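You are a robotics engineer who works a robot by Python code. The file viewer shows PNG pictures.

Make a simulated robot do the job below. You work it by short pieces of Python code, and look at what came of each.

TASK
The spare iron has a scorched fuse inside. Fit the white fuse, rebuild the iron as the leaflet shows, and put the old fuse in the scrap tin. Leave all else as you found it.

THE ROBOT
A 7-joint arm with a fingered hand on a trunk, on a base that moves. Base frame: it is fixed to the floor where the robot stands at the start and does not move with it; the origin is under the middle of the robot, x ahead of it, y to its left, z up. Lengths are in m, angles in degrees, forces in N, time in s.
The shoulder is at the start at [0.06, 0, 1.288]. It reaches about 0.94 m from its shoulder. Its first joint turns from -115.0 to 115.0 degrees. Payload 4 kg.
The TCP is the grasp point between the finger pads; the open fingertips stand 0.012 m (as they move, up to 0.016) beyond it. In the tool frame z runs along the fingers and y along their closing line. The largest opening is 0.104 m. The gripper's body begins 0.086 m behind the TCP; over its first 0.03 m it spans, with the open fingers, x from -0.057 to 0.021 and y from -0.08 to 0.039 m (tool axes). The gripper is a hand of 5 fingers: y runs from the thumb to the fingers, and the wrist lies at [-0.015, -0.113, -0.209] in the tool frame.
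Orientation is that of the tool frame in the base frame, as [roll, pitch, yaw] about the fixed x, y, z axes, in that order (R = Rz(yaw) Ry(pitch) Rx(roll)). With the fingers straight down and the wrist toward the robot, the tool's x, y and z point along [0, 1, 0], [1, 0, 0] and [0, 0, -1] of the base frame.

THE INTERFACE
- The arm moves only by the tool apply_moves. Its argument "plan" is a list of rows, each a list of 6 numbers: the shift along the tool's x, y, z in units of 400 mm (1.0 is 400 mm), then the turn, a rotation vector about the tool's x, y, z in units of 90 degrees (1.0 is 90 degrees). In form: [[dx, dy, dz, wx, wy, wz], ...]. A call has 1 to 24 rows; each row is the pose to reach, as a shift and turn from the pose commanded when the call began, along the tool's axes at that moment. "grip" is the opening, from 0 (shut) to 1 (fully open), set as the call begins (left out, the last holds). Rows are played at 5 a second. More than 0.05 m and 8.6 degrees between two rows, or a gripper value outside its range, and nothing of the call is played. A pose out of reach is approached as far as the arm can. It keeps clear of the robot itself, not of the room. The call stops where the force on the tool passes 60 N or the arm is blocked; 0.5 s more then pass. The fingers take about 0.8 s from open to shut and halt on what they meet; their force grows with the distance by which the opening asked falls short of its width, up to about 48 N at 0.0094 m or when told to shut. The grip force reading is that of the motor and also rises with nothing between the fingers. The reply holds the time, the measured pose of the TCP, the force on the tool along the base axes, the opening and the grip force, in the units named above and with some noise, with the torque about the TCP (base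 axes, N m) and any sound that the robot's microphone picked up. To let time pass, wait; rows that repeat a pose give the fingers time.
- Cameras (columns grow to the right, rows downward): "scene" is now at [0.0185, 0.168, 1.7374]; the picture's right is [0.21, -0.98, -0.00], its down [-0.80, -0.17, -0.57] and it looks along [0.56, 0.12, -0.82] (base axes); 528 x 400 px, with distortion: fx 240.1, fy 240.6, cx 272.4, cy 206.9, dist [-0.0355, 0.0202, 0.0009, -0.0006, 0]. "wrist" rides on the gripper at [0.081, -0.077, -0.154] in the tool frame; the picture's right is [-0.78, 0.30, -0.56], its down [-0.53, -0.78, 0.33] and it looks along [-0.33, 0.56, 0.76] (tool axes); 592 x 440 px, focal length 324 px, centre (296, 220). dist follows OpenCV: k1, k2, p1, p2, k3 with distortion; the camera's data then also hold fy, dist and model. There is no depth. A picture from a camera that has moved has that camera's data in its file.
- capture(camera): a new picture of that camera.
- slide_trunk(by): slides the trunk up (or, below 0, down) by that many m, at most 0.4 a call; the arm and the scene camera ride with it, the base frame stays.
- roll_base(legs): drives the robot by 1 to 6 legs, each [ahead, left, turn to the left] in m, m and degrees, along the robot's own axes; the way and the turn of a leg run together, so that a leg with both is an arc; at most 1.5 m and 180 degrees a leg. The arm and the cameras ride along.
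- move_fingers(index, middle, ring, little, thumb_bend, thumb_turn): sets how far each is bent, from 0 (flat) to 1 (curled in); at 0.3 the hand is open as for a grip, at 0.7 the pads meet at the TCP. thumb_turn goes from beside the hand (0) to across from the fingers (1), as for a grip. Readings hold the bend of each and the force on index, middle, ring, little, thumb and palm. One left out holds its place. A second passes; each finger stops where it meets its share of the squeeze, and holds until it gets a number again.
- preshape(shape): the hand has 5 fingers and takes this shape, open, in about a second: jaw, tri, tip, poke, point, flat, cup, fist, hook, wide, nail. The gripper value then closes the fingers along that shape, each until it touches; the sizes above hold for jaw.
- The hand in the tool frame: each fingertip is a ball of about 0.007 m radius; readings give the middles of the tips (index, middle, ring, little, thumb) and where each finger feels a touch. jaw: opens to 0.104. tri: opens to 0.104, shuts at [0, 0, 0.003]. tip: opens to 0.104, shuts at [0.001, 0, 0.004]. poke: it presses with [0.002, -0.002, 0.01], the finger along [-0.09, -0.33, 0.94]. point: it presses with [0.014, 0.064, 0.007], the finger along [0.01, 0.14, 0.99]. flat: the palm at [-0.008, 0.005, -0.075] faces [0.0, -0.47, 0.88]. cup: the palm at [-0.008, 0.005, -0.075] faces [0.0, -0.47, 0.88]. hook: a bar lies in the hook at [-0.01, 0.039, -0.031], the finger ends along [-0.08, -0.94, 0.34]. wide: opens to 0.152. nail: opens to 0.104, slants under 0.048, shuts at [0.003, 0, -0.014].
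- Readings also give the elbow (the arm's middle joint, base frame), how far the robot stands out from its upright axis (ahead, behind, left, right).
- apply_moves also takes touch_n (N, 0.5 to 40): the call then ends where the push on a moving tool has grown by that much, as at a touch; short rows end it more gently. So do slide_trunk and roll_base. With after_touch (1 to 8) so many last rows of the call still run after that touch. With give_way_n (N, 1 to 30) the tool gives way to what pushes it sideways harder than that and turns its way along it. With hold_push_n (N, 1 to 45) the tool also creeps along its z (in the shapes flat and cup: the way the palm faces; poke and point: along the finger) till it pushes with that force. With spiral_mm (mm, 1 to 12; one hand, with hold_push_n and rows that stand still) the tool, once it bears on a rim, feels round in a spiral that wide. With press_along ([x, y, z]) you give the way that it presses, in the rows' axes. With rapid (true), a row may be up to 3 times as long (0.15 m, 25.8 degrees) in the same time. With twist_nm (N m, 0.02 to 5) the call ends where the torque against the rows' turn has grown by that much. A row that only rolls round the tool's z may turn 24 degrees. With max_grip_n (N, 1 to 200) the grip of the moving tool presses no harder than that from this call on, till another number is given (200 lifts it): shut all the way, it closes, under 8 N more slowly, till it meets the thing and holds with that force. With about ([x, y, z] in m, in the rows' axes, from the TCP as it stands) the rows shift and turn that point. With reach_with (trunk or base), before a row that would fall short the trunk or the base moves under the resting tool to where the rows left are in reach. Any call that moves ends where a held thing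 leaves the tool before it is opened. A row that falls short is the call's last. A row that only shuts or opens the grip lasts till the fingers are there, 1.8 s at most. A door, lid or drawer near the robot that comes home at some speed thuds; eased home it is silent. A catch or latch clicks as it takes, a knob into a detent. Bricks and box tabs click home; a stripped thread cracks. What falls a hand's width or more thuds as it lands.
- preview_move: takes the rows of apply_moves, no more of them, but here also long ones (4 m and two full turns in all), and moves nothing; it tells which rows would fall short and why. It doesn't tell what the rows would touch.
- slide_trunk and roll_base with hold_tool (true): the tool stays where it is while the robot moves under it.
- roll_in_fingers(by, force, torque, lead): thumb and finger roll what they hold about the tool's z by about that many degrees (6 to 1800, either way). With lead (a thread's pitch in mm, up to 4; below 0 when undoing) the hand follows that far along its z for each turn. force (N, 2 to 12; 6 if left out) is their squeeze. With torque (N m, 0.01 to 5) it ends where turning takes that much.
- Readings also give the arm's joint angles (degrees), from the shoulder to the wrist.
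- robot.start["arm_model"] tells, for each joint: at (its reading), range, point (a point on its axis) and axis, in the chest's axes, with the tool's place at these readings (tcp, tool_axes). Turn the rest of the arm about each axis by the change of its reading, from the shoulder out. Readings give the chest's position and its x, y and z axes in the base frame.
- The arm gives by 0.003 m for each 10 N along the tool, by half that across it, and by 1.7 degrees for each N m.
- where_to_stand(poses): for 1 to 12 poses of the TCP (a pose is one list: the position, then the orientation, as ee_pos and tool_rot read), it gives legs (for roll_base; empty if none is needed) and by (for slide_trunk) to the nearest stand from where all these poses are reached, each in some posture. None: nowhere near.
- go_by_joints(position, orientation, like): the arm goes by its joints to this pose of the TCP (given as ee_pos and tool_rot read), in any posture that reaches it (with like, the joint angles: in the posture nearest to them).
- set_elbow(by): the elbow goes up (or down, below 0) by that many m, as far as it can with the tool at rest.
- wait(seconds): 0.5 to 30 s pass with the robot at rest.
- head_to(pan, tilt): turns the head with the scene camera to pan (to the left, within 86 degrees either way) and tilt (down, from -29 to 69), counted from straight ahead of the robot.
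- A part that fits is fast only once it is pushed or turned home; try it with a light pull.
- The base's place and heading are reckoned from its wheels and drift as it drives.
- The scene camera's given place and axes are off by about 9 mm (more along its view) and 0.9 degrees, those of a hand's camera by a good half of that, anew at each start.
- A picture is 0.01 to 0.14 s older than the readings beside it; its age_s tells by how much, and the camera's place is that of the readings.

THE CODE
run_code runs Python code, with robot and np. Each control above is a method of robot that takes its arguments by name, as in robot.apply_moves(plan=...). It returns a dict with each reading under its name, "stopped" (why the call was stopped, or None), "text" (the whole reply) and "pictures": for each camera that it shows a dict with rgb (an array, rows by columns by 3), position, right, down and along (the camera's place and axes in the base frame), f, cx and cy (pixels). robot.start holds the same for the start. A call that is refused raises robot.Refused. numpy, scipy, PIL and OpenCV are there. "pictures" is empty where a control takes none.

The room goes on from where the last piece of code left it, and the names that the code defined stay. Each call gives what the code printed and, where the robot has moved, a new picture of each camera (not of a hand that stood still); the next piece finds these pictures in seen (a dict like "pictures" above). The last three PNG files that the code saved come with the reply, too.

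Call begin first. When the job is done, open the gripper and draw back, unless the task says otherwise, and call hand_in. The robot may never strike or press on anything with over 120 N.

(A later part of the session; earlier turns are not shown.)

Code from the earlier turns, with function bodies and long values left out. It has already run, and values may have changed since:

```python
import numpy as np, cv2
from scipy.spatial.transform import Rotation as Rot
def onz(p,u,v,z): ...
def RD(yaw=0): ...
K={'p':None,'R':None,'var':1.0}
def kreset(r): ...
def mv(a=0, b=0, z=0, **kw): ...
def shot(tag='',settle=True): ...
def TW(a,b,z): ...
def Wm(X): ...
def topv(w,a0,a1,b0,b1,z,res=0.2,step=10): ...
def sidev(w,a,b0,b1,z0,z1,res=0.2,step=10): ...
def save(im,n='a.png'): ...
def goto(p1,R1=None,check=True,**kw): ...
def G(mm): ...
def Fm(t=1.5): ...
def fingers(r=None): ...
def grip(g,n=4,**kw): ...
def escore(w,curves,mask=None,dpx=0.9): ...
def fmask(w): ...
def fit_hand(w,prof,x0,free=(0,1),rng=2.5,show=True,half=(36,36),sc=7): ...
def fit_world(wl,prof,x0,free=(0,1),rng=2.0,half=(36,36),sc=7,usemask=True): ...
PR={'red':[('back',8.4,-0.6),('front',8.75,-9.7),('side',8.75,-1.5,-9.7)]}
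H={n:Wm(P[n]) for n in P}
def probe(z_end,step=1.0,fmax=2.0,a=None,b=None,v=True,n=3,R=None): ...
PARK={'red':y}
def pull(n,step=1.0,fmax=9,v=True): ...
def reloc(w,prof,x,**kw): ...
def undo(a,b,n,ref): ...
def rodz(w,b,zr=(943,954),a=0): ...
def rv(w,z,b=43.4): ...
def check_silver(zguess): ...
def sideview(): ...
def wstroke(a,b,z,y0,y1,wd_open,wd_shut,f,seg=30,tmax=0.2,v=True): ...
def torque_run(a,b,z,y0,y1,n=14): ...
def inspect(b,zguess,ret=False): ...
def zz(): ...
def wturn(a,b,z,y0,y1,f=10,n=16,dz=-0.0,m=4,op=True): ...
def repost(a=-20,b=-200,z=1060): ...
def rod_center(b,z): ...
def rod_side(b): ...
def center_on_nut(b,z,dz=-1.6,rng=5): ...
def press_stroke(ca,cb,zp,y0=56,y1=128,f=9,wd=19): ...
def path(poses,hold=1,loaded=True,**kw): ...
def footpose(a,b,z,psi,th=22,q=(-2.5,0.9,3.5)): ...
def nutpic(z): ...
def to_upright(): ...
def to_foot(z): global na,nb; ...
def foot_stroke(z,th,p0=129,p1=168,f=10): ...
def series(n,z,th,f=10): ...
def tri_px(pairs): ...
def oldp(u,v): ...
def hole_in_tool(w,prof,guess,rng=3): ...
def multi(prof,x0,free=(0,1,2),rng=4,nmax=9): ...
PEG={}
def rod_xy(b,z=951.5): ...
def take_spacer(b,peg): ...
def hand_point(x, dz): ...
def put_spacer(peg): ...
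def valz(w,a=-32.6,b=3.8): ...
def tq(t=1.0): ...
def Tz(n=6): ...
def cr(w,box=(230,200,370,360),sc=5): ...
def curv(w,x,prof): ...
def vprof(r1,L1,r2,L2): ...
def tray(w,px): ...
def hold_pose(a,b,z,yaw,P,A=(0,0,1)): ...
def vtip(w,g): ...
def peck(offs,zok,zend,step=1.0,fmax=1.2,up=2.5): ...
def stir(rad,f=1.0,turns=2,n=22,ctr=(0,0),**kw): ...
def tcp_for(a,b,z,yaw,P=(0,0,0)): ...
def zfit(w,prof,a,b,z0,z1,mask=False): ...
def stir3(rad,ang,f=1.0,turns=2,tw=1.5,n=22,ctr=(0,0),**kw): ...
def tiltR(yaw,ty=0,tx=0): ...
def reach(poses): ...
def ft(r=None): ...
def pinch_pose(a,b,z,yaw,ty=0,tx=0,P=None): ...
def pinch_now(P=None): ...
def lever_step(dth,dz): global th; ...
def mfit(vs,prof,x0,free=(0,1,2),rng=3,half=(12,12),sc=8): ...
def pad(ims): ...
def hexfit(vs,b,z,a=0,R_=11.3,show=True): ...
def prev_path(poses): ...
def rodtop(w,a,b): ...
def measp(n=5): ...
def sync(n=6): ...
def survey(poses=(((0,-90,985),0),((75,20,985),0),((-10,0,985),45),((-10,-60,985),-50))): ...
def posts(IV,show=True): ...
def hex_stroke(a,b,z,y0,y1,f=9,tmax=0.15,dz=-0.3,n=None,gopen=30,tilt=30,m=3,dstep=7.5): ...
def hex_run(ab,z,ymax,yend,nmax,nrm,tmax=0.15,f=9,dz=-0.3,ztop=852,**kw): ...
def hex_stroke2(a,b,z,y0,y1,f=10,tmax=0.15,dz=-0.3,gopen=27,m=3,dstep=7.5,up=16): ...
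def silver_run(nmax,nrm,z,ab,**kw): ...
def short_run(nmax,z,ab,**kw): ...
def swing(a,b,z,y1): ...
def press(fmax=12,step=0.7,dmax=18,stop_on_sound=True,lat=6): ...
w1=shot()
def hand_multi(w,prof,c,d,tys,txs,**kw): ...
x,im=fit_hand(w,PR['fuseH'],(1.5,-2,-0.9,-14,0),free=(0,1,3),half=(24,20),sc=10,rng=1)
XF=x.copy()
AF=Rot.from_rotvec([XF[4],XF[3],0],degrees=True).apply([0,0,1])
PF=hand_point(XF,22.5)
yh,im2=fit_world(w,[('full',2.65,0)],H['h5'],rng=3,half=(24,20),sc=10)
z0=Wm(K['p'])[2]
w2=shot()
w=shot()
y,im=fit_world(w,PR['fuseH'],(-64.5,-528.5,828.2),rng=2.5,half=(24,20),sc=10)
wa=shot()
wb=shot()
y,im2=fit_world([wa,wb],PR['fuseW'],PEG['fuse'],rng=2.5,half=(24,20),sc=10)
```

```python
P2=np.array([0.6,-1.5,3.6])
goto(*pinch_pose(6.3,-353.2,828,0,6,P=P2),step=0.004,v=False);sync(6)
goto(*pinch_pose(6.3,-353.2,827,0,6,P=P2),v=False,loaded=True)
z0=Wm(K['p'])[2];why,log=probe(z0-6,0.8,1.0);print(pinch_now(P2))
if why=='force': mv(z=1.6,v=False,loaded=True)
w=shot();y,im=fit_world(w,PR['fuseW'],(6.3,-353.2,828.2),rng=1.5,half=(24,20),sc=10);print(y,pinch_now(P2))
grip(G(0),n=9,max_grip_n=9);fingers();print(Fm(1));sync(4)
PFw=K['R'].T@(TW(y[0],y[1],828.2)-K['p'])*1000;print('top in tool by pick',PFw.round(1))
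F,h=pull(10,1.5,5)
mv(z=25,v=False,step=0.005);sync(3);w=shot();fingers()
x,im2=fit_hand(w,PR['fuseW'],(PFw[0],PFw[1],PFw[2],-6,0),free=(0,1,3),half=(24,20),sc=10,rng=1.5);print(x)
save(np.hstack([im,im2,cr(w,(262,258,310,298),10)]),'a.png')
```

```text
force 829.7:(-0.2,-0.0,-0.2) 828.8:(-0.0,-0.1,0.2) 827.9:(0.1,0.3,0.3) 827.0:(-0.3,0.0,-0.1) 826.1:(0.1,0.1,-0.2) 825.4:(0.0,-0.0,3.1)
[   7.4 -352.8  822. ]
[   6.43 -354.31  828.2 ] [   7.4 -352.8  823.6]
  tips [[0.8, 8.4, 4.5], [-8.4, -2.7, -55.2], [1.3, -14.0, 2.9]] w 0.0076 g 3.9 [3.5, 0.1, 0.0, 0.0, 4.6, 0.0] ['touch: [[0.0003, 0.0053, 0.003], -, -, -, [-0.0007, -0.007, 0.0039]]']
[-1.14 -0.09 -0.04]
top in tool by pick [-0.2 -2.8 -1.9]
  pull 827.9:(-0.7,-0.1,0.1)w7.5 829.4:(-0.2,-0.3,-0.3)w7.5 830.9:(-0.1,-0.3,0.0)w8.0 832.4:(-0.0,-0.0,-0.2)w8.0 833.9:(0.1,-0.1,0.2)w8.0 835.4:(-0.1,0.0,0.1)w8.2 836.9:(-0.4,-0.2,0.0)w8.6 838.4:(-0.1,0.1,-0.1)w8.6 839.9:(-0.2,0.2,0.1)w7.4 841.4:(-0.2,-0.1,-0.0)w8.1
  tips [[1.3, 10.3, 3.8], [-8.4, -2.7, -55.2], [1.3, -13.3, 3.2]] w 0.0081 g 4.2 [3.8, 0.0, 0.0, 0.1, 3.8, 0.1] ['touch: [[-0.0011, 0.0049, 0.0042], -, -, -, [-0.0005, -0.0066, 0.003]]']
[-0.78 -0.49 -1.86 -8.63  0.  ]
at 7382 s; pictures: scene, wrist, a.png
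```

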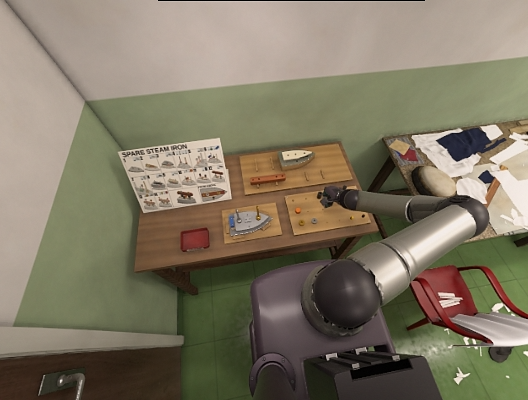

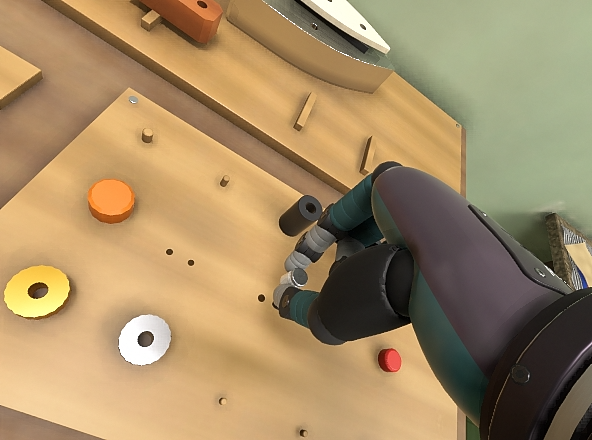

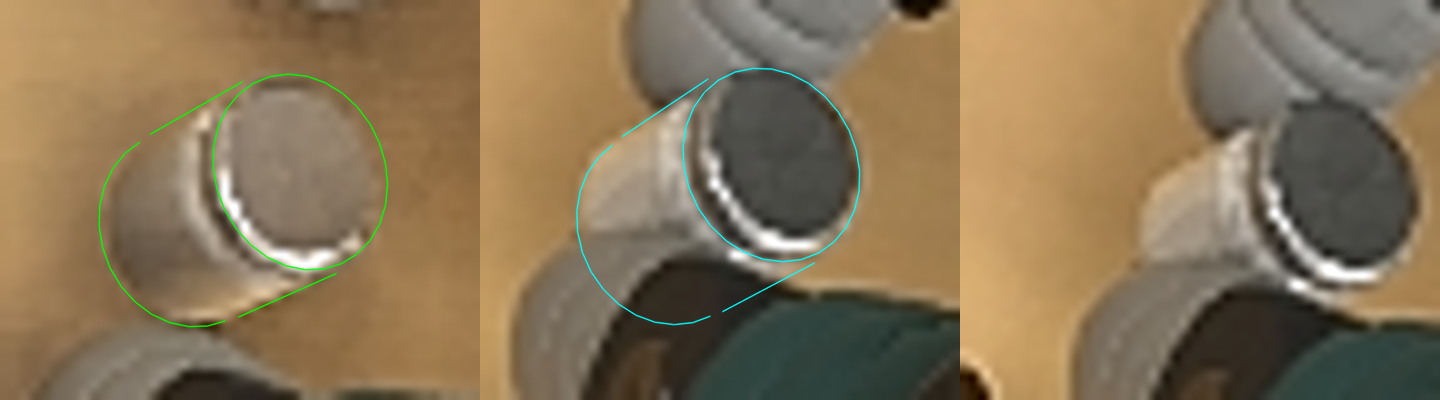

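```python
XF=np.array([-0.6,-0.9,-1.9,-7.5,0]);AF=Rot.from_rotvec([XF[4],XF[3],0],degrees=True).apply([0,0,1]);PF=hand_point(XF,24);print(PF)
goto(TW(6,-353,1000),None,v=False,step=0.02)
goto(*hold_pose(26.4,-60,985,40,PF,AF),v=False,step=0.02)
goto(*hold_pose(26.4,4.2,965,90,PF,AF),v=False,step=0.02);sync(4)
r=goto(*hold_pose(26.4,4.2,880,90,PF,AF),step=0.005,touch_n=3,check=False);sync(5);wa=shot()
r=goto(*hold_pose(26.4,4.2,858,90,PF,AF),step=0.004,touch_n=3,check=False,v=False);sync(6);wb=shot();print(Fm(1));fingers()
ims=[]
for w in (wa,wb):
    y,im=fit_world(w,[('full',2.7,0)],(26.5,4.2,836),rng=2.5,half=(24,20),sc=10);print('socket',y);ims.append(im)
x,im2=fit_hand(wb,PR['fuseW'],XF,free=(0,1,3),half=(24,20),sc=10,rng=1.5);print(x)
save(np.hstack(ims+[im2]),'a.png')
```

```text
[-3.7326 -0.9    21.8947]
stop None | cmd [ 25.6   5.1 902.6] meas [ 25.7   5.2 903.2] [90.09 -7.5  -0.16] | F [ 0.2 -0.1 -0.2] T [-0.02, 0.01, -0.02] | w 0.0083 g 4.4 [3.9, 0.1, 0.0, 0.0, 3.7, 0.0] ['touch: [[0.0002, 0.0047, 0.0037], -, -, -, [-0.0015, -0.0074, 0.0033]]']
[-0.22  0.22 -0.13]
  tips [[0.6, 8.8, 4.3], [-8.4, -2.7, -55.2], [-0.1, -13.2, 3.2]] w 0.0089 g 4.0 [3.8, 0.1, 0.1, 0.0, 3.7, 0.1] ['touch: [[0.0008, 0.0059, 0.0022], -, -, -, [-0.001, -0.0067, 0.0036]]']
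socket [ 25.74   3.92 836.  ]
socket [ 26.21   3.97 836.  ]
[-1.33 -0.28 -1.9  -8.24  0.  ]
at 7406 s; pictures: scene, wrist, a.png
```

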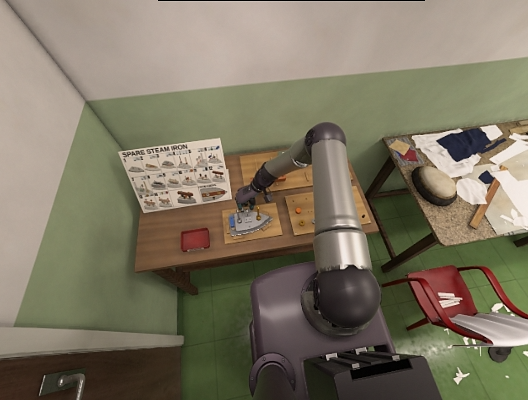

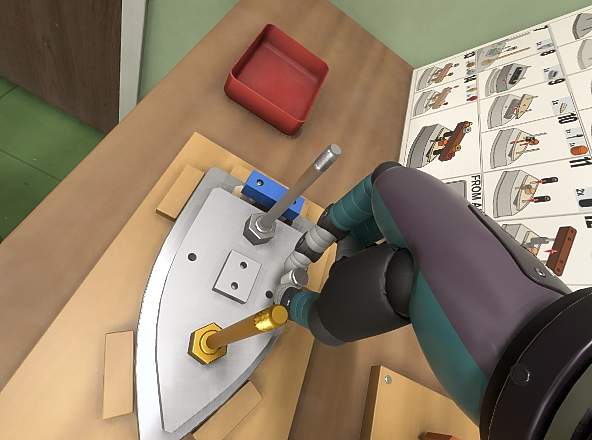

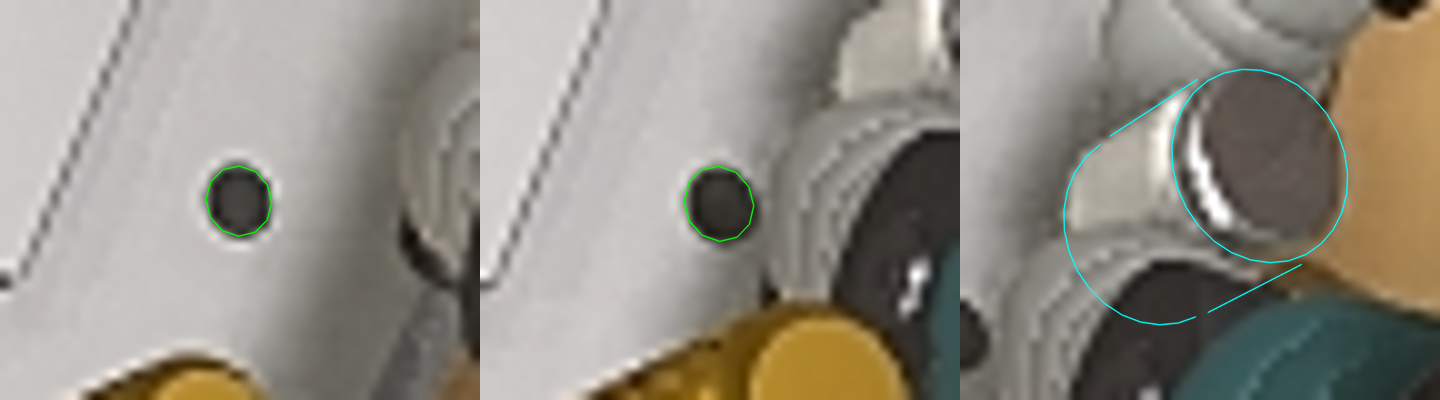

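```python
XF=np.array([-0.8,-0.8,-1.9,-8,0]);AF=Rot.from_rotvec([XF[4],XF[3],0],degrees=True).apply([0,0,1]);PF=hand_point(XF,24)
goto(*hold_pose(26.1,4.0,841,90,PF,AF),step=0.003,touch_n=3,check=False,v=False);print(sync(8))
goto(*hold_pose(26.1,4.0,839.5,90,PF,AF),v=False,loaded=True)
z0=Wm(K['p'])[2]
why,log=probe(z0-15,0.8,1.0);print('tip',pinch_now(PF))
w=shot();save(cr(w,(255,250,320,310),10),'a.png')
```

```text
[-0.1  0.6 -0.9]
  force 860.9:(0.4,0.1,0.1) 860.3:(0.1,-0.1,-0.4) 859.5:(-0.1,-0.4,-0.2) 858.9:(-0.1,-0.2,-0.1) 858.0:(0.0,-0.1,0.2) 857.3:(-0.1,-0.2,0.4) 856.6:(0.1,0.3,-0.1) 855.9:(-0.0,-0.1,0.2) 855.0:(0.0,0.1,0.7) 854.3:(0.1,0.2,1.4)
tip [ 26.5   3.7 832. ]
at 7429 s; pictures: scene, wrist, a.png
```

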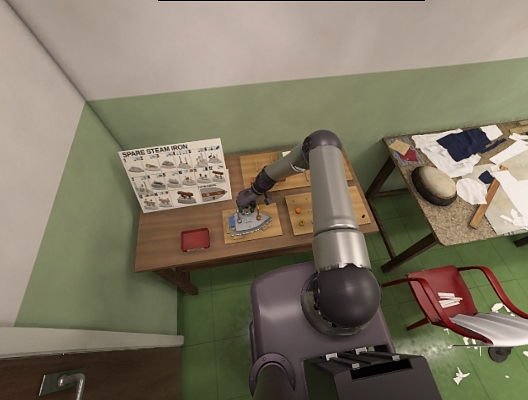

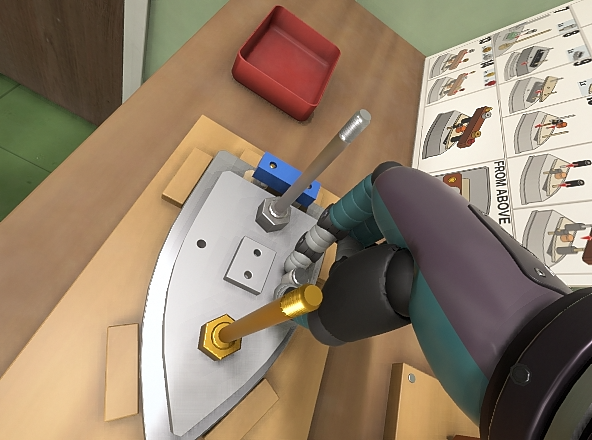

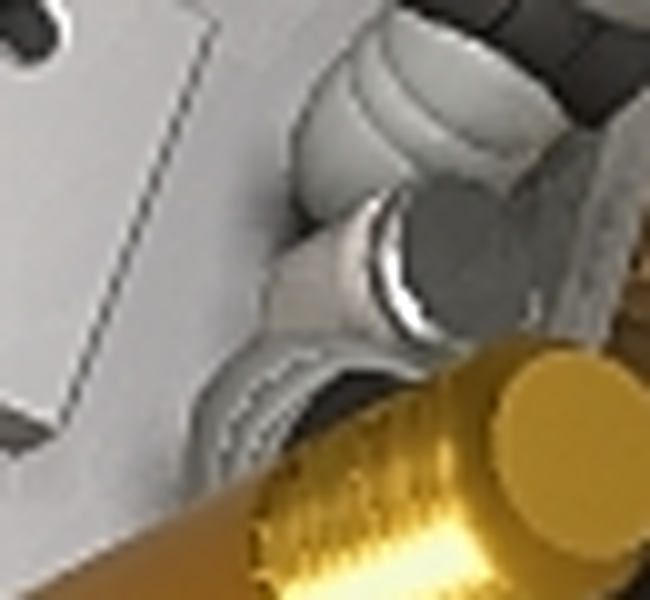

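```python
F,snd=press(4.0,step=0.6,dmax=5,lat=3);print(pinch_now(PF),pinch_now(P2));fingers()
w=shot();save(cr(w,(255,250,320,310),10),'a.png')
```

```text
press 853.7:(-0.6,0.3,4.2)
[ 26.5   3.7 831.4] [ 24.4   2.9 850.2]
  tips [[1.1, 8.3, 4.1], [-8.1, -2.4, -57.4], [1.3, -12.4, 3.2]] w 0.0062 g 9.2 [9.3, 0.1, 0.1, 0.1, 9.1, 0.0] ['touch: [[0.0002, 0.0044, 0.0048], -, -, -, [-0.0009, -0.0071, 0.0026]]']
at 7431 s; pictures: scene, wrist, a.png
```

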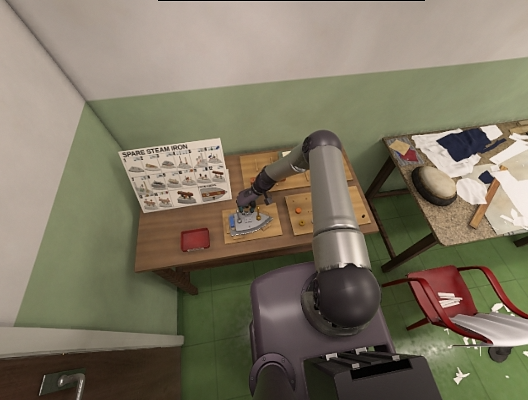

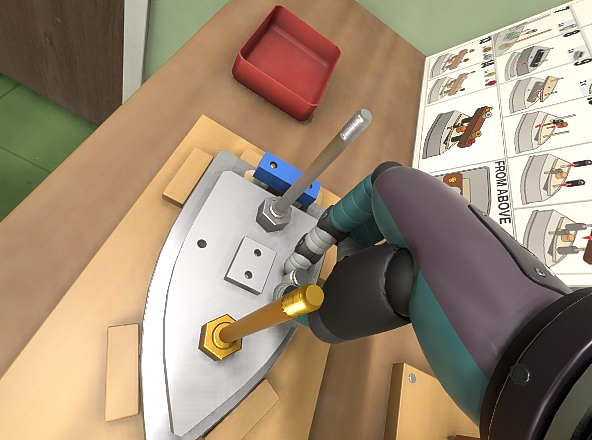

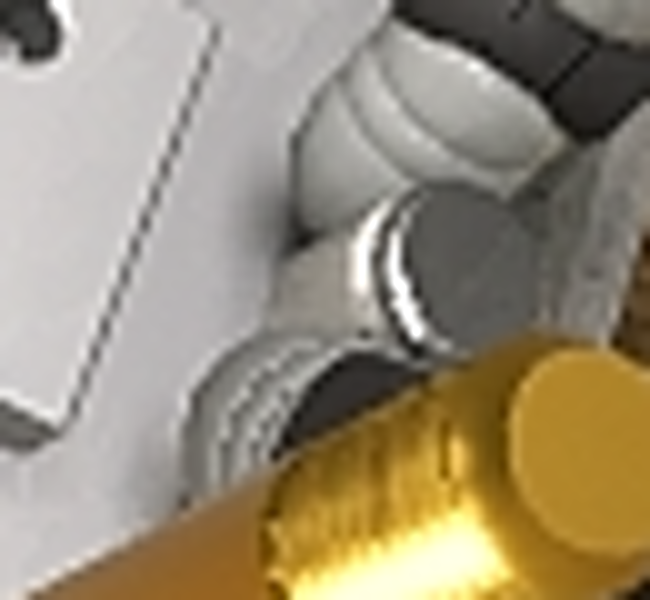

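```python
F,snd=press(8.0,step=0.5,dmax=4.5,lat=3.5);print(pinch_now(PF),pinch_now(P2));fingers()
w=shot();save(cr(w,(255,250,320,310),10),'a.png')
```

```text
press 853.2:(-0.5,0.1,4.2) 852.7:(-0.0,0.1,5.1) 852.2:(-0.7,-0.1,6.6) 851.7:(-0.2,0.3,7.1) 851.2:(-0.7,-0.3,7.0) 850.7:(-0.8,0.1,8.7)
[ 26.5   3.7 828.4] [ 24.4   2.9 847.2]
  tips [[1.1, 8.3, 4.1], [-8.1, -2.4, -57.4], [1.3, -12.4, 3.2]] w 0.0064 g 8.6 [10.1, 0.0, 0.0, 0.0, 10.5, 0.1] ['touch: [[-0.0001, 0.0038, 0.0026], -, -, -, [-0.0021, -0.007, 0.0028]]']
at 7438 s; pictures: scene, wrist, a.png
```

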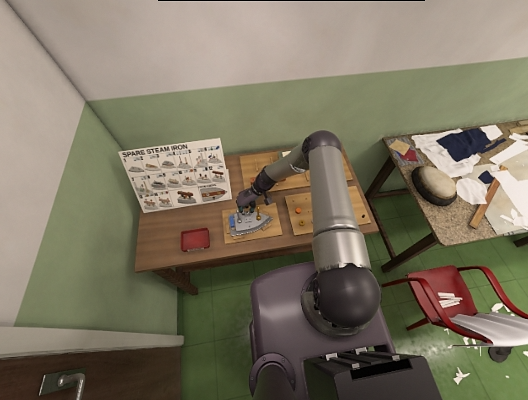

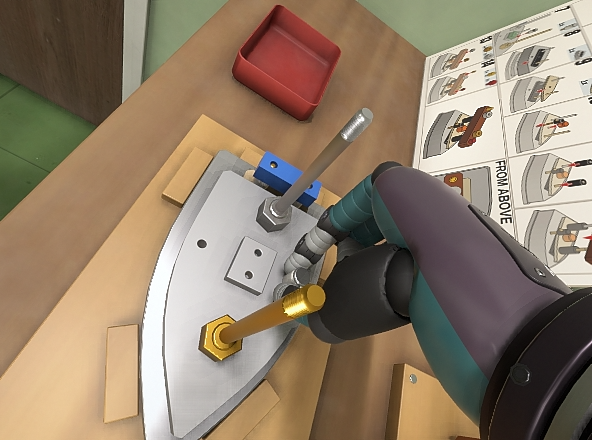

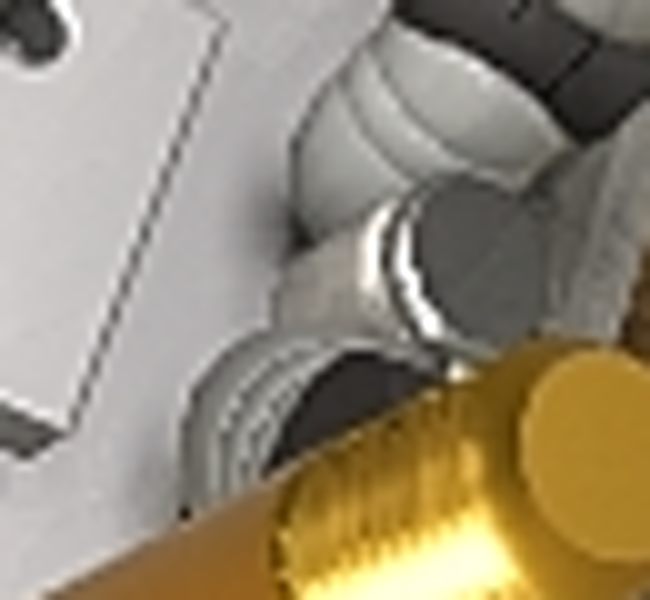

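```python
for i in range(6):
    mv(z=0.6,v=False,loaded=True);F=Fm(0.6)
    if F[2]<1.2: break
print(F,sync(8),pinch_now(P2));w=shot();fingers()
PR['fuseW']=[('full',5.7,0),('side',6.1,-1,-14),('front',6.1,-15.5)]
ims=[]
for z in (-2,-4):
    x,im=hand_multi(w,PR['fuseW'],(-1,-0.8,z+4.5),4.5,(-8,0,6),(0,),half=(22,20),sc=11,rng=1.5)
    top=Wm(w['tp']+w['tR']@x[:3]/1000);tipw=Wm(w['tp']+w['tR']@hand_point(x,24)/1000);print(x,'top',top,'tip',tipw);ims.append(im)
save(np.hstack(ims+[cr(w,(268,258,312,298),11)]),'a.png')
```

```text
[-0.25  0.43  2.76] [ 1.  -0.2  0.6] [ 25.4   2.7 851.4]
  tips [[1.1, 8.3, 4.1], [-8.1, -2.4, -57.4], [0.8, -12.4, 2.4]] w 0.0065 g 9.3 [8.6, 0.1, 0.0, 0.0, 8.5, 0.0] ['touch: [[0.0002, 0.0037, 0.0043], -, -, -, [-0.0006, -0.0068, 0.0027]]']
[-1.91  0.14 -1.96 -9.18  0.24] top [ 28.7   4.3 856.6] tip [ 29.1   4.3 832.6]
[-2.47  0.43 -4.    1.1  -2.47] top [ 29.5   4.6 858.5] tip [ 25.7   5.7 834.9]
at 7451 s; pictures: scene, wrist, a.png
```

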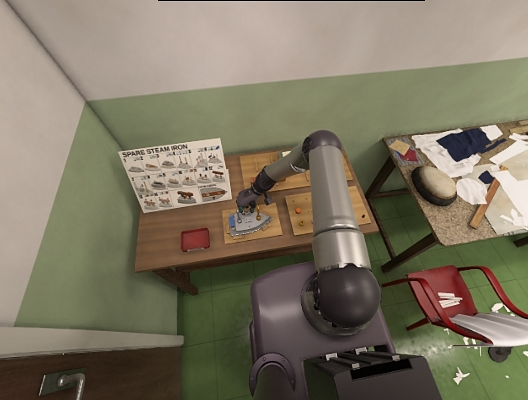

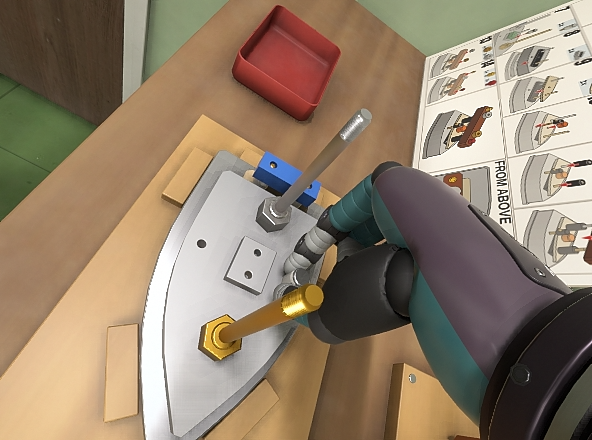

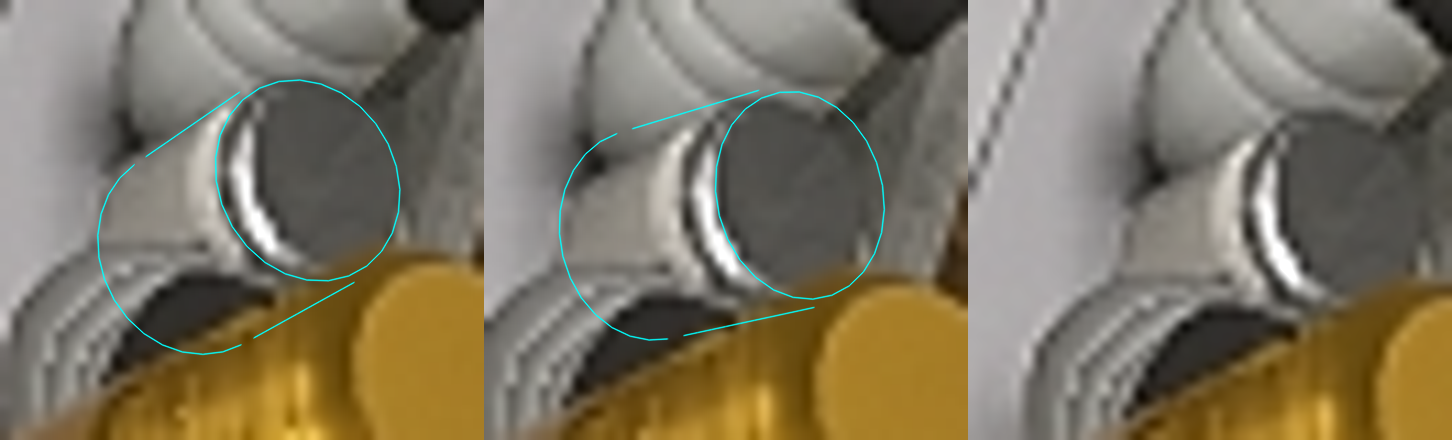

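```python
r=stir(1.0,2.0,turns=2,ctr=(-2.0,0.0));print(sync(6),pinch_now(P2),Fm(1))
w=shot();fingers()
save(cr(w,(255,250,320,310),10),'a.png')
```

```text
stir None [ 23.2   4.  854.1] [-0.4, 0.1, 2.0] []
[0.  0.1 0. ] [ 22.1   2.6 850.7] [-0.1  -0.35  2.35]
  tips [[0.8, 8.4, 4.3], [-8.1, -2.4, -57.4], [0.8, -12.4, 2.4]] w 0.0058 g 9.3 [8.0, 0.1, 0.0, 0.0, 8.1, 0.0] ['touch: [[-0.0003, 0.004, 0.0046], -, -, -, [-0.0003, -0.0063, 0.0027]]']
at 7461 s; pictures: scene, wrist, a.png
```

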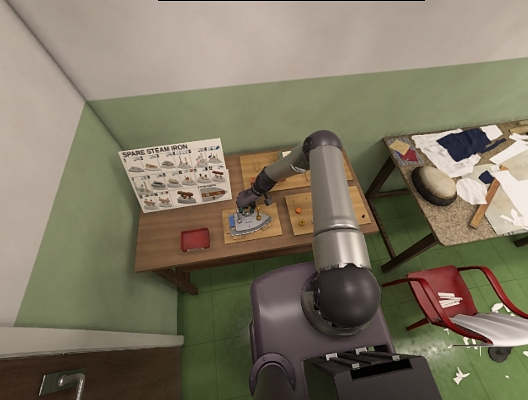

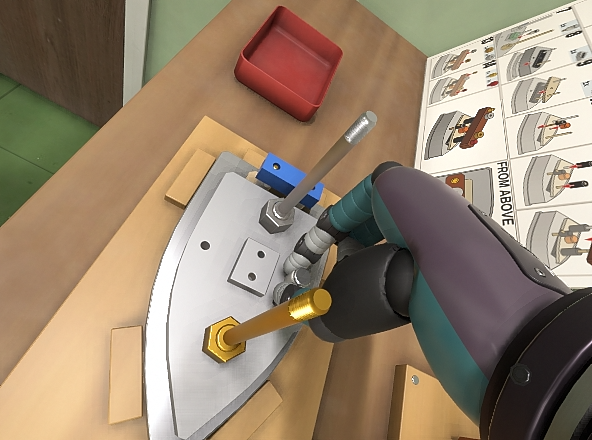

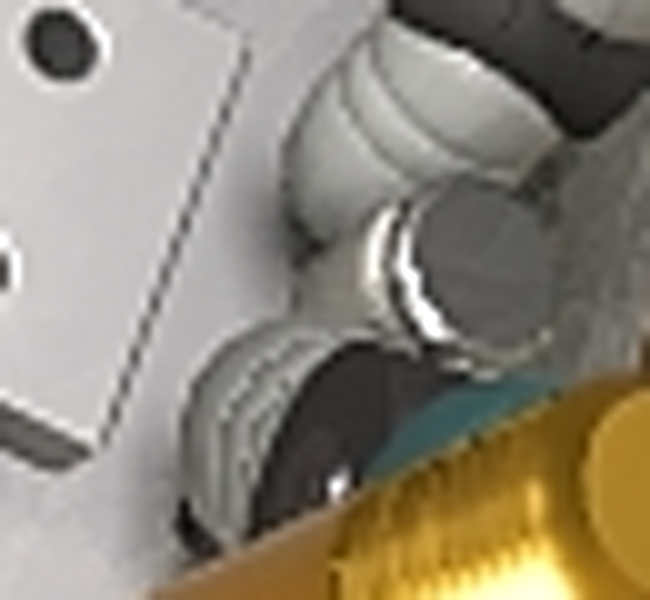

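```python
F,snd=press(8.0,step=0.5,dmax=5.5,lat=3.5);print(pinch_now(P2));fingers()
w=shot();save(cr(w,(255,250,320,310),10),'a.png')
p,R=measp(5);print(Wm(p+R@P2/1000))
```

```text
press 853.7:(-0.1,-0.4,2.3) 853.2:(-0.2,-0.0,4.1) 852.7:(-0.7,0.0,4.9) 852.2:(-0.6,-0.5,4.9) 851.7:(-0.7,-0.8,4.5) 851.2:(-0.6,-0.5,6.4) 850.7:(-0.5,-0.5,7.5) 850.2:(-0.6,-0.2,7.4) 849.7:(-0.7,-0.1,7.6) 849.2:(-0.9,-0.7,7.4) 848.7:(-1.4,-0.7,7.3)
[ 22.1   2.6 845.2]
  tips [[2.2, 7.7, 4.5], [-8.1, -2.4, -57.4], [1.4, -11.8, 3.1]] w 0.0057 g 9.2 [8.5, 0.1, 0.0, 0.0, 9.1, 0.2] ['touch: [[-0.0002, 0.0042, 0.0038], -, -, -, [0.0005, -0.0062, 0.0033]]']
[ 22.4   3.2 848.3]
at 7477 s; pictures: scene, wrist, a.png
```

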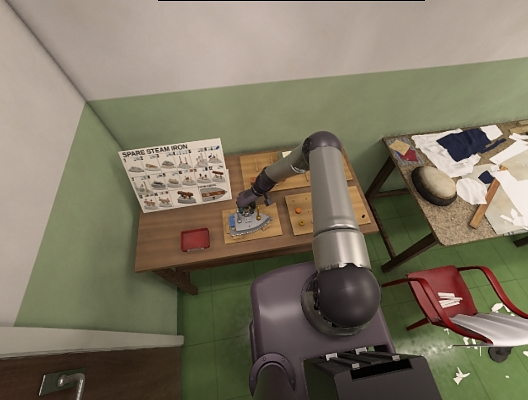

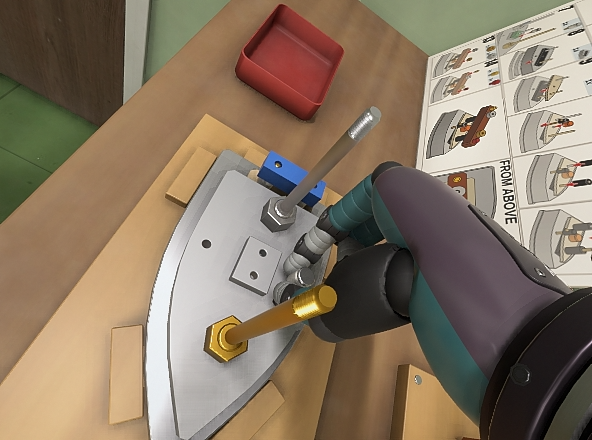

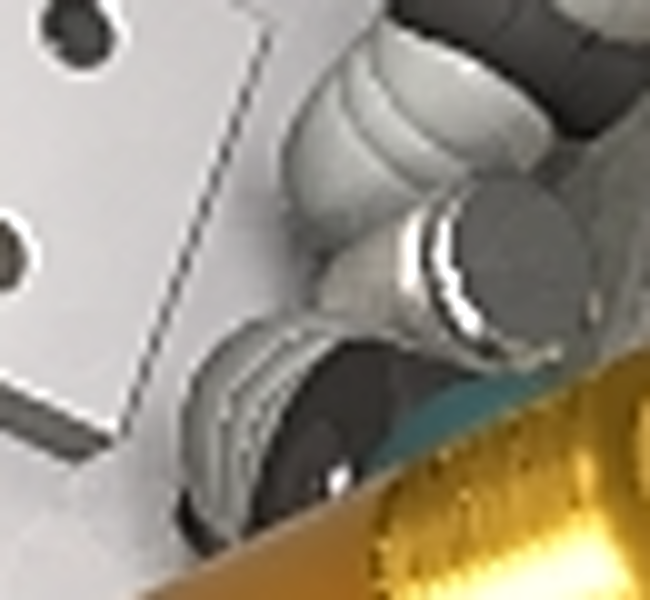

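```python
for i in range(8):
    mv(z=0.6,v=False,loaded=True);F=Fm(0.6)
    if F[2]<1.0: break
print(F);mv(a=2.0,v=False,loaded=True)
grip(G(12),n=4);grip(G(26),n=6);w=shot()
mv(z=25,step=0.004,v=False);sync(4);wa=shot()
goto(*pinch_pose(26,4,985,90,8),v=False,step=0.008)
IV=survey((((10,0,985),60),((60,0,985),0),((0,-90,985),0)))
y,im=mfit(IV+[wa],PR['fuseW'],(26.3,4,855),half=(16,16),sc=8);print(y)
y2,_=mfit(IV+[wa],[('full',2.7,0)],(-33,3.5,836));print('valve hole',y2)
ws=sideview()
save(im,'a.png');save(sidev(ws,26.3,-25,35,825,870,0.06),'b.png')
```

```text
stop stopped in row 3: the held thing left the tool; the commanded pose is now the measured one | cmd [ 24.2   3.6 851.7] meas [ 24.2   3.6 851.7] [89.99 -8.06  0.25] | F [-0.3 -0.1 -0.2] T [0.0, 0.01, -0.02] | w 0.0001 g 6.9 [0.0, 0.0, 0.0, 0.0, 0.0, 0.0] ['stopped in row 3: the held thing left the tool; the commanded pose is now the measured one']
Traceback (most recent call last):
  File "code23", line 64, in mv
    return goto(K['p']+(a*EX+b*EY+z*EZ)/1000,None,**kw)
  File "code28", line 8, in goto
    return _goto(p1,R1,**kw)
  File "code23", line 59, in goto
    r=play(rows,loaded,**kw)
  File "code30", line 8, in play
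    brief(r);raise RuntimeError('stopped')
             ^^^^^^^^^^^^^^^^^^^^^^^^^^^^^
RuntimeError: stopped
at 7485 s; pictures: scene, wrist
```

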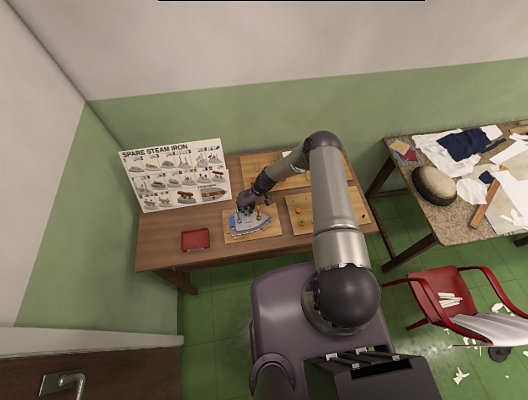

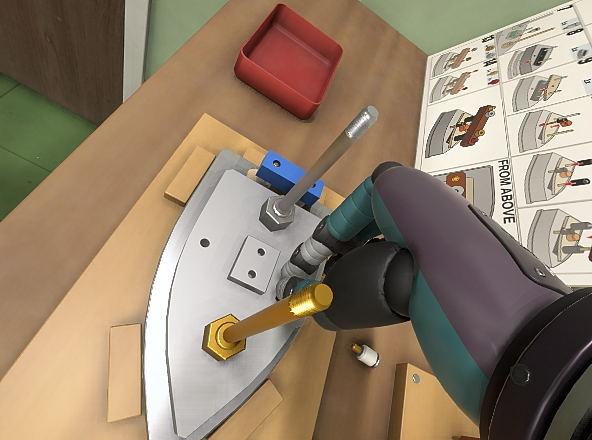

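```python
sync(4);w0=shot();print('rough',Wm(onz(w0,367,355,0.806)))
mv(z=25,step=0.005,v=False);grip(G(26),n=5);sync(3);wa=shot()
goto(*pinch_pose(26,4,990,90,8),v=False,step=0.008)
c=Wm(onz(w0,367,355,0.806))
FV=survey((((c[0]-10,c[1]-30,975),30),((c[0]+30,c[1]-60,975),0),((c[0]+30,c[1]-100,960),-20)))
save(np.hstack([topv(w,c[0]-40,c[0]+40,c[1]-40,c[1]+40,806,0.16) for w in FV]),'a.png')
print(robot.wait(seconds=2)['text'][-200:])
y,im=fit_world([wa],[('full',2.7,0)],(26.5,4.2,836),rng=2.5,half=(24,20),sc=10);print('socket',y);save(im,'b.png')
```

```text
rough [115.6  -5.4 806. ]
6]
chest position: [0.2053, 0.2316, 1.3629]
chest axes: [[0.9664, -0.257, -0.0021], [0.257, 0.9664, -0.0005], [0.0021, -0.0001, 1.0]]
head pan, tilt: [-10.0, 60.1]
stops so far: 1, the hardest at 65 N
socket [ 25.89   4.05 836.  ]
at 7511 s; pictures: scene, wrist, a.png, b.png
```

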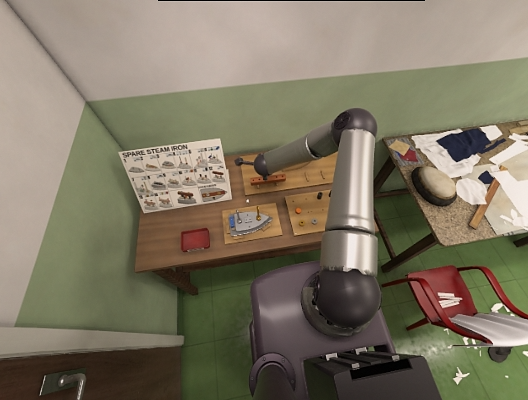

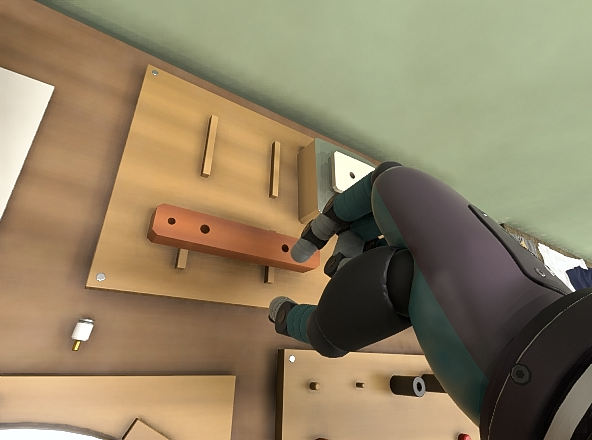

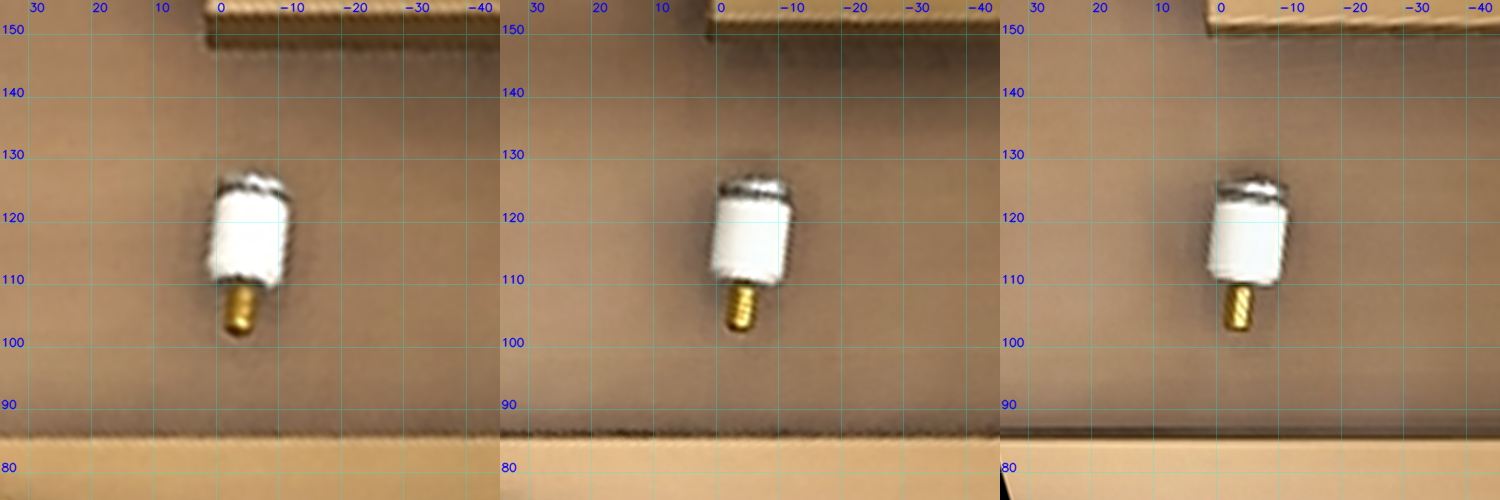

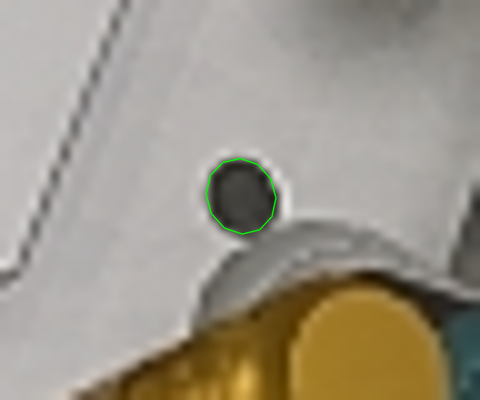

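```python
grip(G(22),n=4,max_grip_n=5)
FA,FB=118.3,-5.1
goto(*pinch_pose(FA,FB,975,85,22,P=P2),v=False);sync(4)
r=goto(*pinch_pose(FA,FB,830,85,22,P=P2),step=0.005,touch_n=3,check=False);print(sync(6))
w=shot()
im=topv(w,FA-25,FA+25,FB-25,FB+25,806,0.08);save(im,'a.png');print(pinch_now(P2))
```

```text
[track reset] [-0.7306  0.0104 13.9192]
stop None | cmd [119.8  -3.6 885.7] meas [119.8  -3.6 885.7] [ 84.87 -21.3    1.67] | F [-0.4  0.3 -0.5] T [-0.01, 0.02, 0.03] | w 0.0218 g 0.0 [0.0, 0.0, 0.0, 0.0, 0.1, 0.0] ['out of reach, approached as far as the arm can: row 20 (row 20: joint 4 at its end (1 is at the shoulder); short by 0.006 m and 0.0 degrees)']
Traceback (most recent call last):
  File "code207", line 4, in <module>
    r=goto(*pinch_pose(FA,FB,830,85,22,P=P2),step=0.005,touch_n=3,check=False);print(sync(6))
  File "code28", line 8, in goto
    return _goto(p1,R1,**kw)
  File "code23", line 59, in goto
    r=play(rows,loaded,**kw)
  File "code30", line 6, in play
    brief(r);raise RuntimeError('out of reach')
             ^^^^^^^^^^^^^^^^^^^^^^^^^^^^^^^^^^
RuntimeError: out of reach
at 7522 s; pictures: scene, wrist
```

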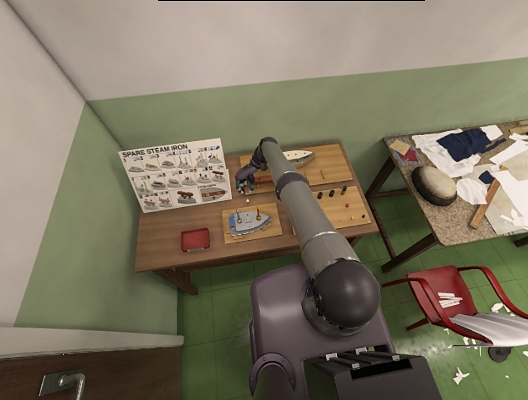

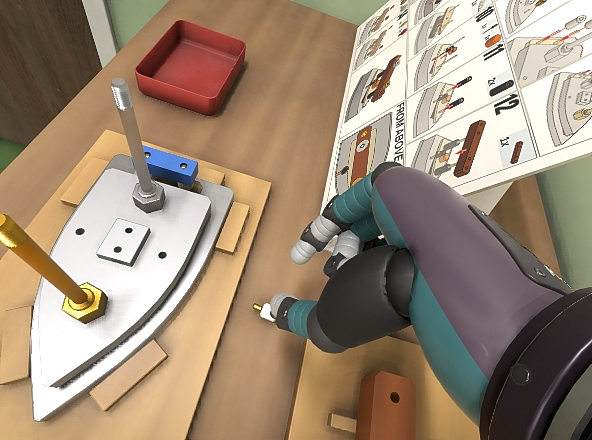

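```python
r=robot.slide_trunk(by=-0.16,hold_tool=True);kreset(r);print(r['chest position'],r['elbow']);sync(4)
print(prev_path([pinch_pose(FA,FB,806,85,22,P=P2)]))
r=goto(*pinch_pose(FA,FB,832,85,22,P=P2),step=0.005,touch_n=3,check=False);print(sync(6))
w=shot()
im=topv(w,FA-25,FA+25,FB-25,FB+25,806,0.08);save(im,'a.png');print(pinch_now(P2))
```

```text
[0.2061, 0.2316, 1.2753] [0.6063, 0.1547, 1.2764]
every row is in reach
stop None | cmd [120.1  -3.4 834.8] meas [119.7  -2.7 834.3] [ 84.9  -21.33   2.14] | F [-0.1 -0.3  0. ] T [-0.02, -0.02, -0.03] | w 0.0218 g 0.1 [0.0, 0.1, 0.0, 0.1, 0.1, 0.1] 
[-0.3  0.9 -0.5]
[117.8  -3.9 831.2]
at 7534 s; pictures: scene, wrist, a.png
```

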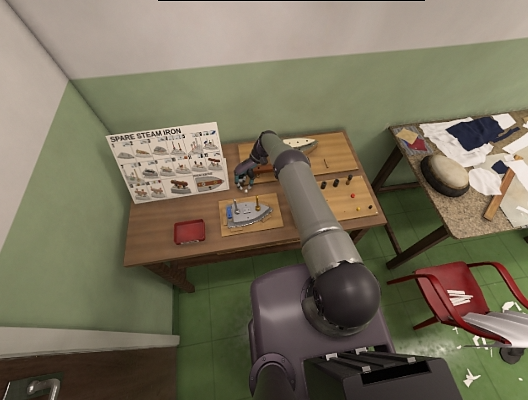

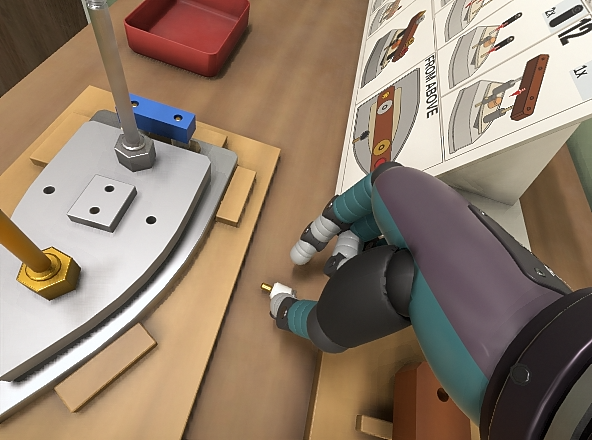

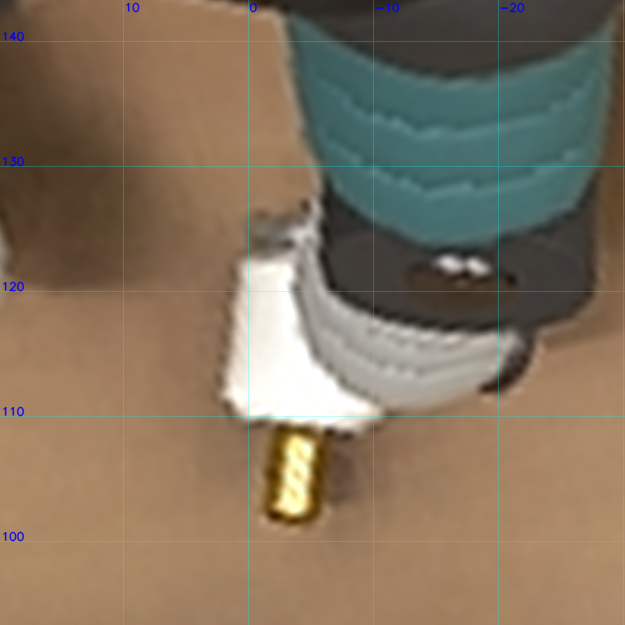

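```python
r=goto(*pinch_pose(118.2,-5.0,814,85,22,P=P2),step=0.002,touch_n=3,check=False,v=False);print(sync(6))
goto(*pinch_pose(118.2,-5.0,813,85,22,P=P2),v=False,loaded=True)
z0=Wm(K['p'])[2];why,log=probe(z0-8,0.6,1.0);print(pinch_now(P2))
w0=shot()
grip(G(0),n=12,max_grip_n=5);fingers();print(Fm(1))
w1=shot()
F,h=pull(4,1.5,4);Fm(4);fingers()
w2=shot()
save(np.hstack([cr(w,(262,250,318,306),9) for w in (w0,w1,w2)]),'a.png')
```

```text
[-0.  -0.8  0.1]
  force 815.5:(-0.1,-0.2,0.1) 815.2:(0.0,0.1,0.2) 814.6:(-0.2,-0.7,-0.1) 814.1:(0.3,0.3,0.1) 813.6:(0.2,-0.3,-0.1) 813.1:(0.2,-0.3,0.1) 812.5:(0.1,-0.2,0.1) 812.0:(-0.1,-0.1,2.7)
[118.3  -4.9 809. ]
  tips [[1.3, 8.5, 5.1], [-8.0, -3.1, -56.5], [0.8, -13.5, 3.1]] w 0.0033 g 4.8 [5.7, 0.1, 0.0, 0.0, 6.3, 0.0] ['touch: [[0.0011, 0.0047, 0.0047], -, -, -, [-0.0004, -0.0078, 0.0058]]']
[-0.1  -0.5   3.05]
  pull 813.6:(0.4,-0.8,1.6)w4.7 815.1:(0.3,0.0,-0.1)w5.8 816.6:(-0.3,0.0,0.1)w5.6 818.1:(-0.1,-0.1,-0.1)w5.3
  tips [[1.6, 8.5, 4.2], [-8.2, -2.4, -52.6], [0.8, -13.1, 4.2]] w 0.0038 g 3.1 [3.5, 0.1, 0.0, 0.0, 3.3, 0.0] ['touch: [[0.0011, 0.0039, 0.0047], -, -, -, [-0.0008, -0.007, 0.0058]]']
at 7568 s; pictures: scene, wrist, a.png
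```

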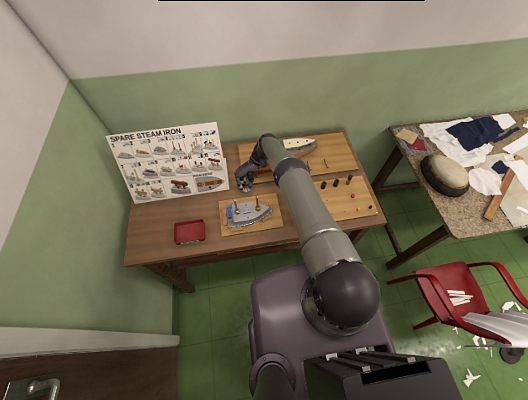

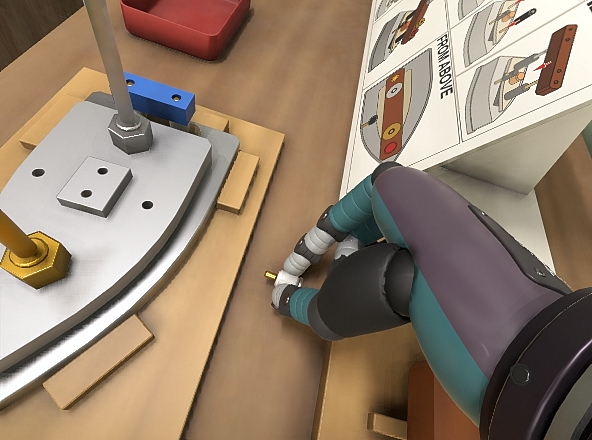

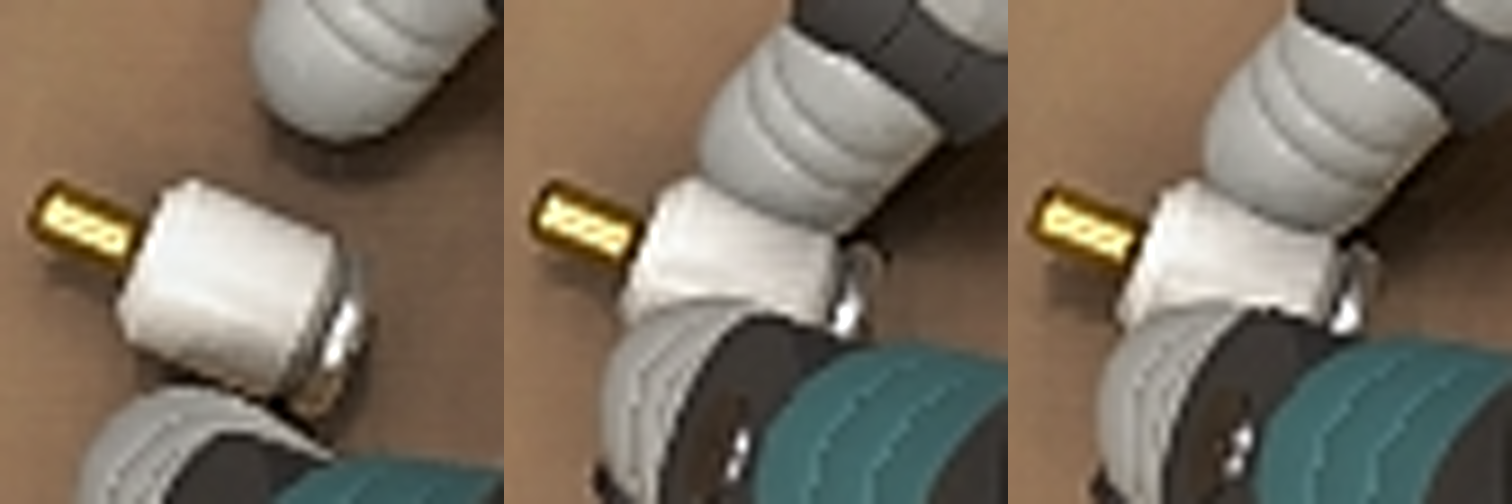

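```python
PR['fuseF']=[('side',5.75,-3.5,-16),('front',5.75,-16.3),('side',2.0,-18,-23.5),('front',2.0,-24),('back',5.3,0)]
def fitF(w,x0,free=(0,1,3,4)):
    return fit_hand(w,PR['fuseF'],x0,free=free,half=(26,22),sc=11,rng=2)
ax=np.array([np.cos(np.radians(22)),0,np.sin(np.radians(22))]);c=np.array([1.2,-2.0,4.2])+3.0*np.array([-ax[2],0,ax[0]])
x0=np.r_[c-8.3*ax,68,0];print(x0)
x,im=fitF(w2,x0,free=(0,1,4));print(x,hand_point(x,24))
x2,im2=fitF(w2,x,free=(0,1,3,4));print(x2,hand_point(x2,24))
save(np.hstack([im,im2]),'a.png')
PT=hand_point(x,24)
print(prev_path([pinch_pose(118,-30,850,85,22,P=P2),pinch_pose(110,-230,860,40,0,P=P2),pinch_pose(20,-330,850,0,-40,P=P2),pinch_pose(5.8,-353.5,805,0,-52,P=PT)]))
```

```text
[-7.6194 -2.      3.8723 68.      0.    ]
[-7.05 -3.87  3.87 68.   -0.85] [15.2015 -3.5919 12.8585]
[-7.05 -3.88  3.87 68.   -0.89] [15.2014 -3.5888 12.8583]
every row is in reach
at 7568 s; pictures: scene, wrist, a.png
```

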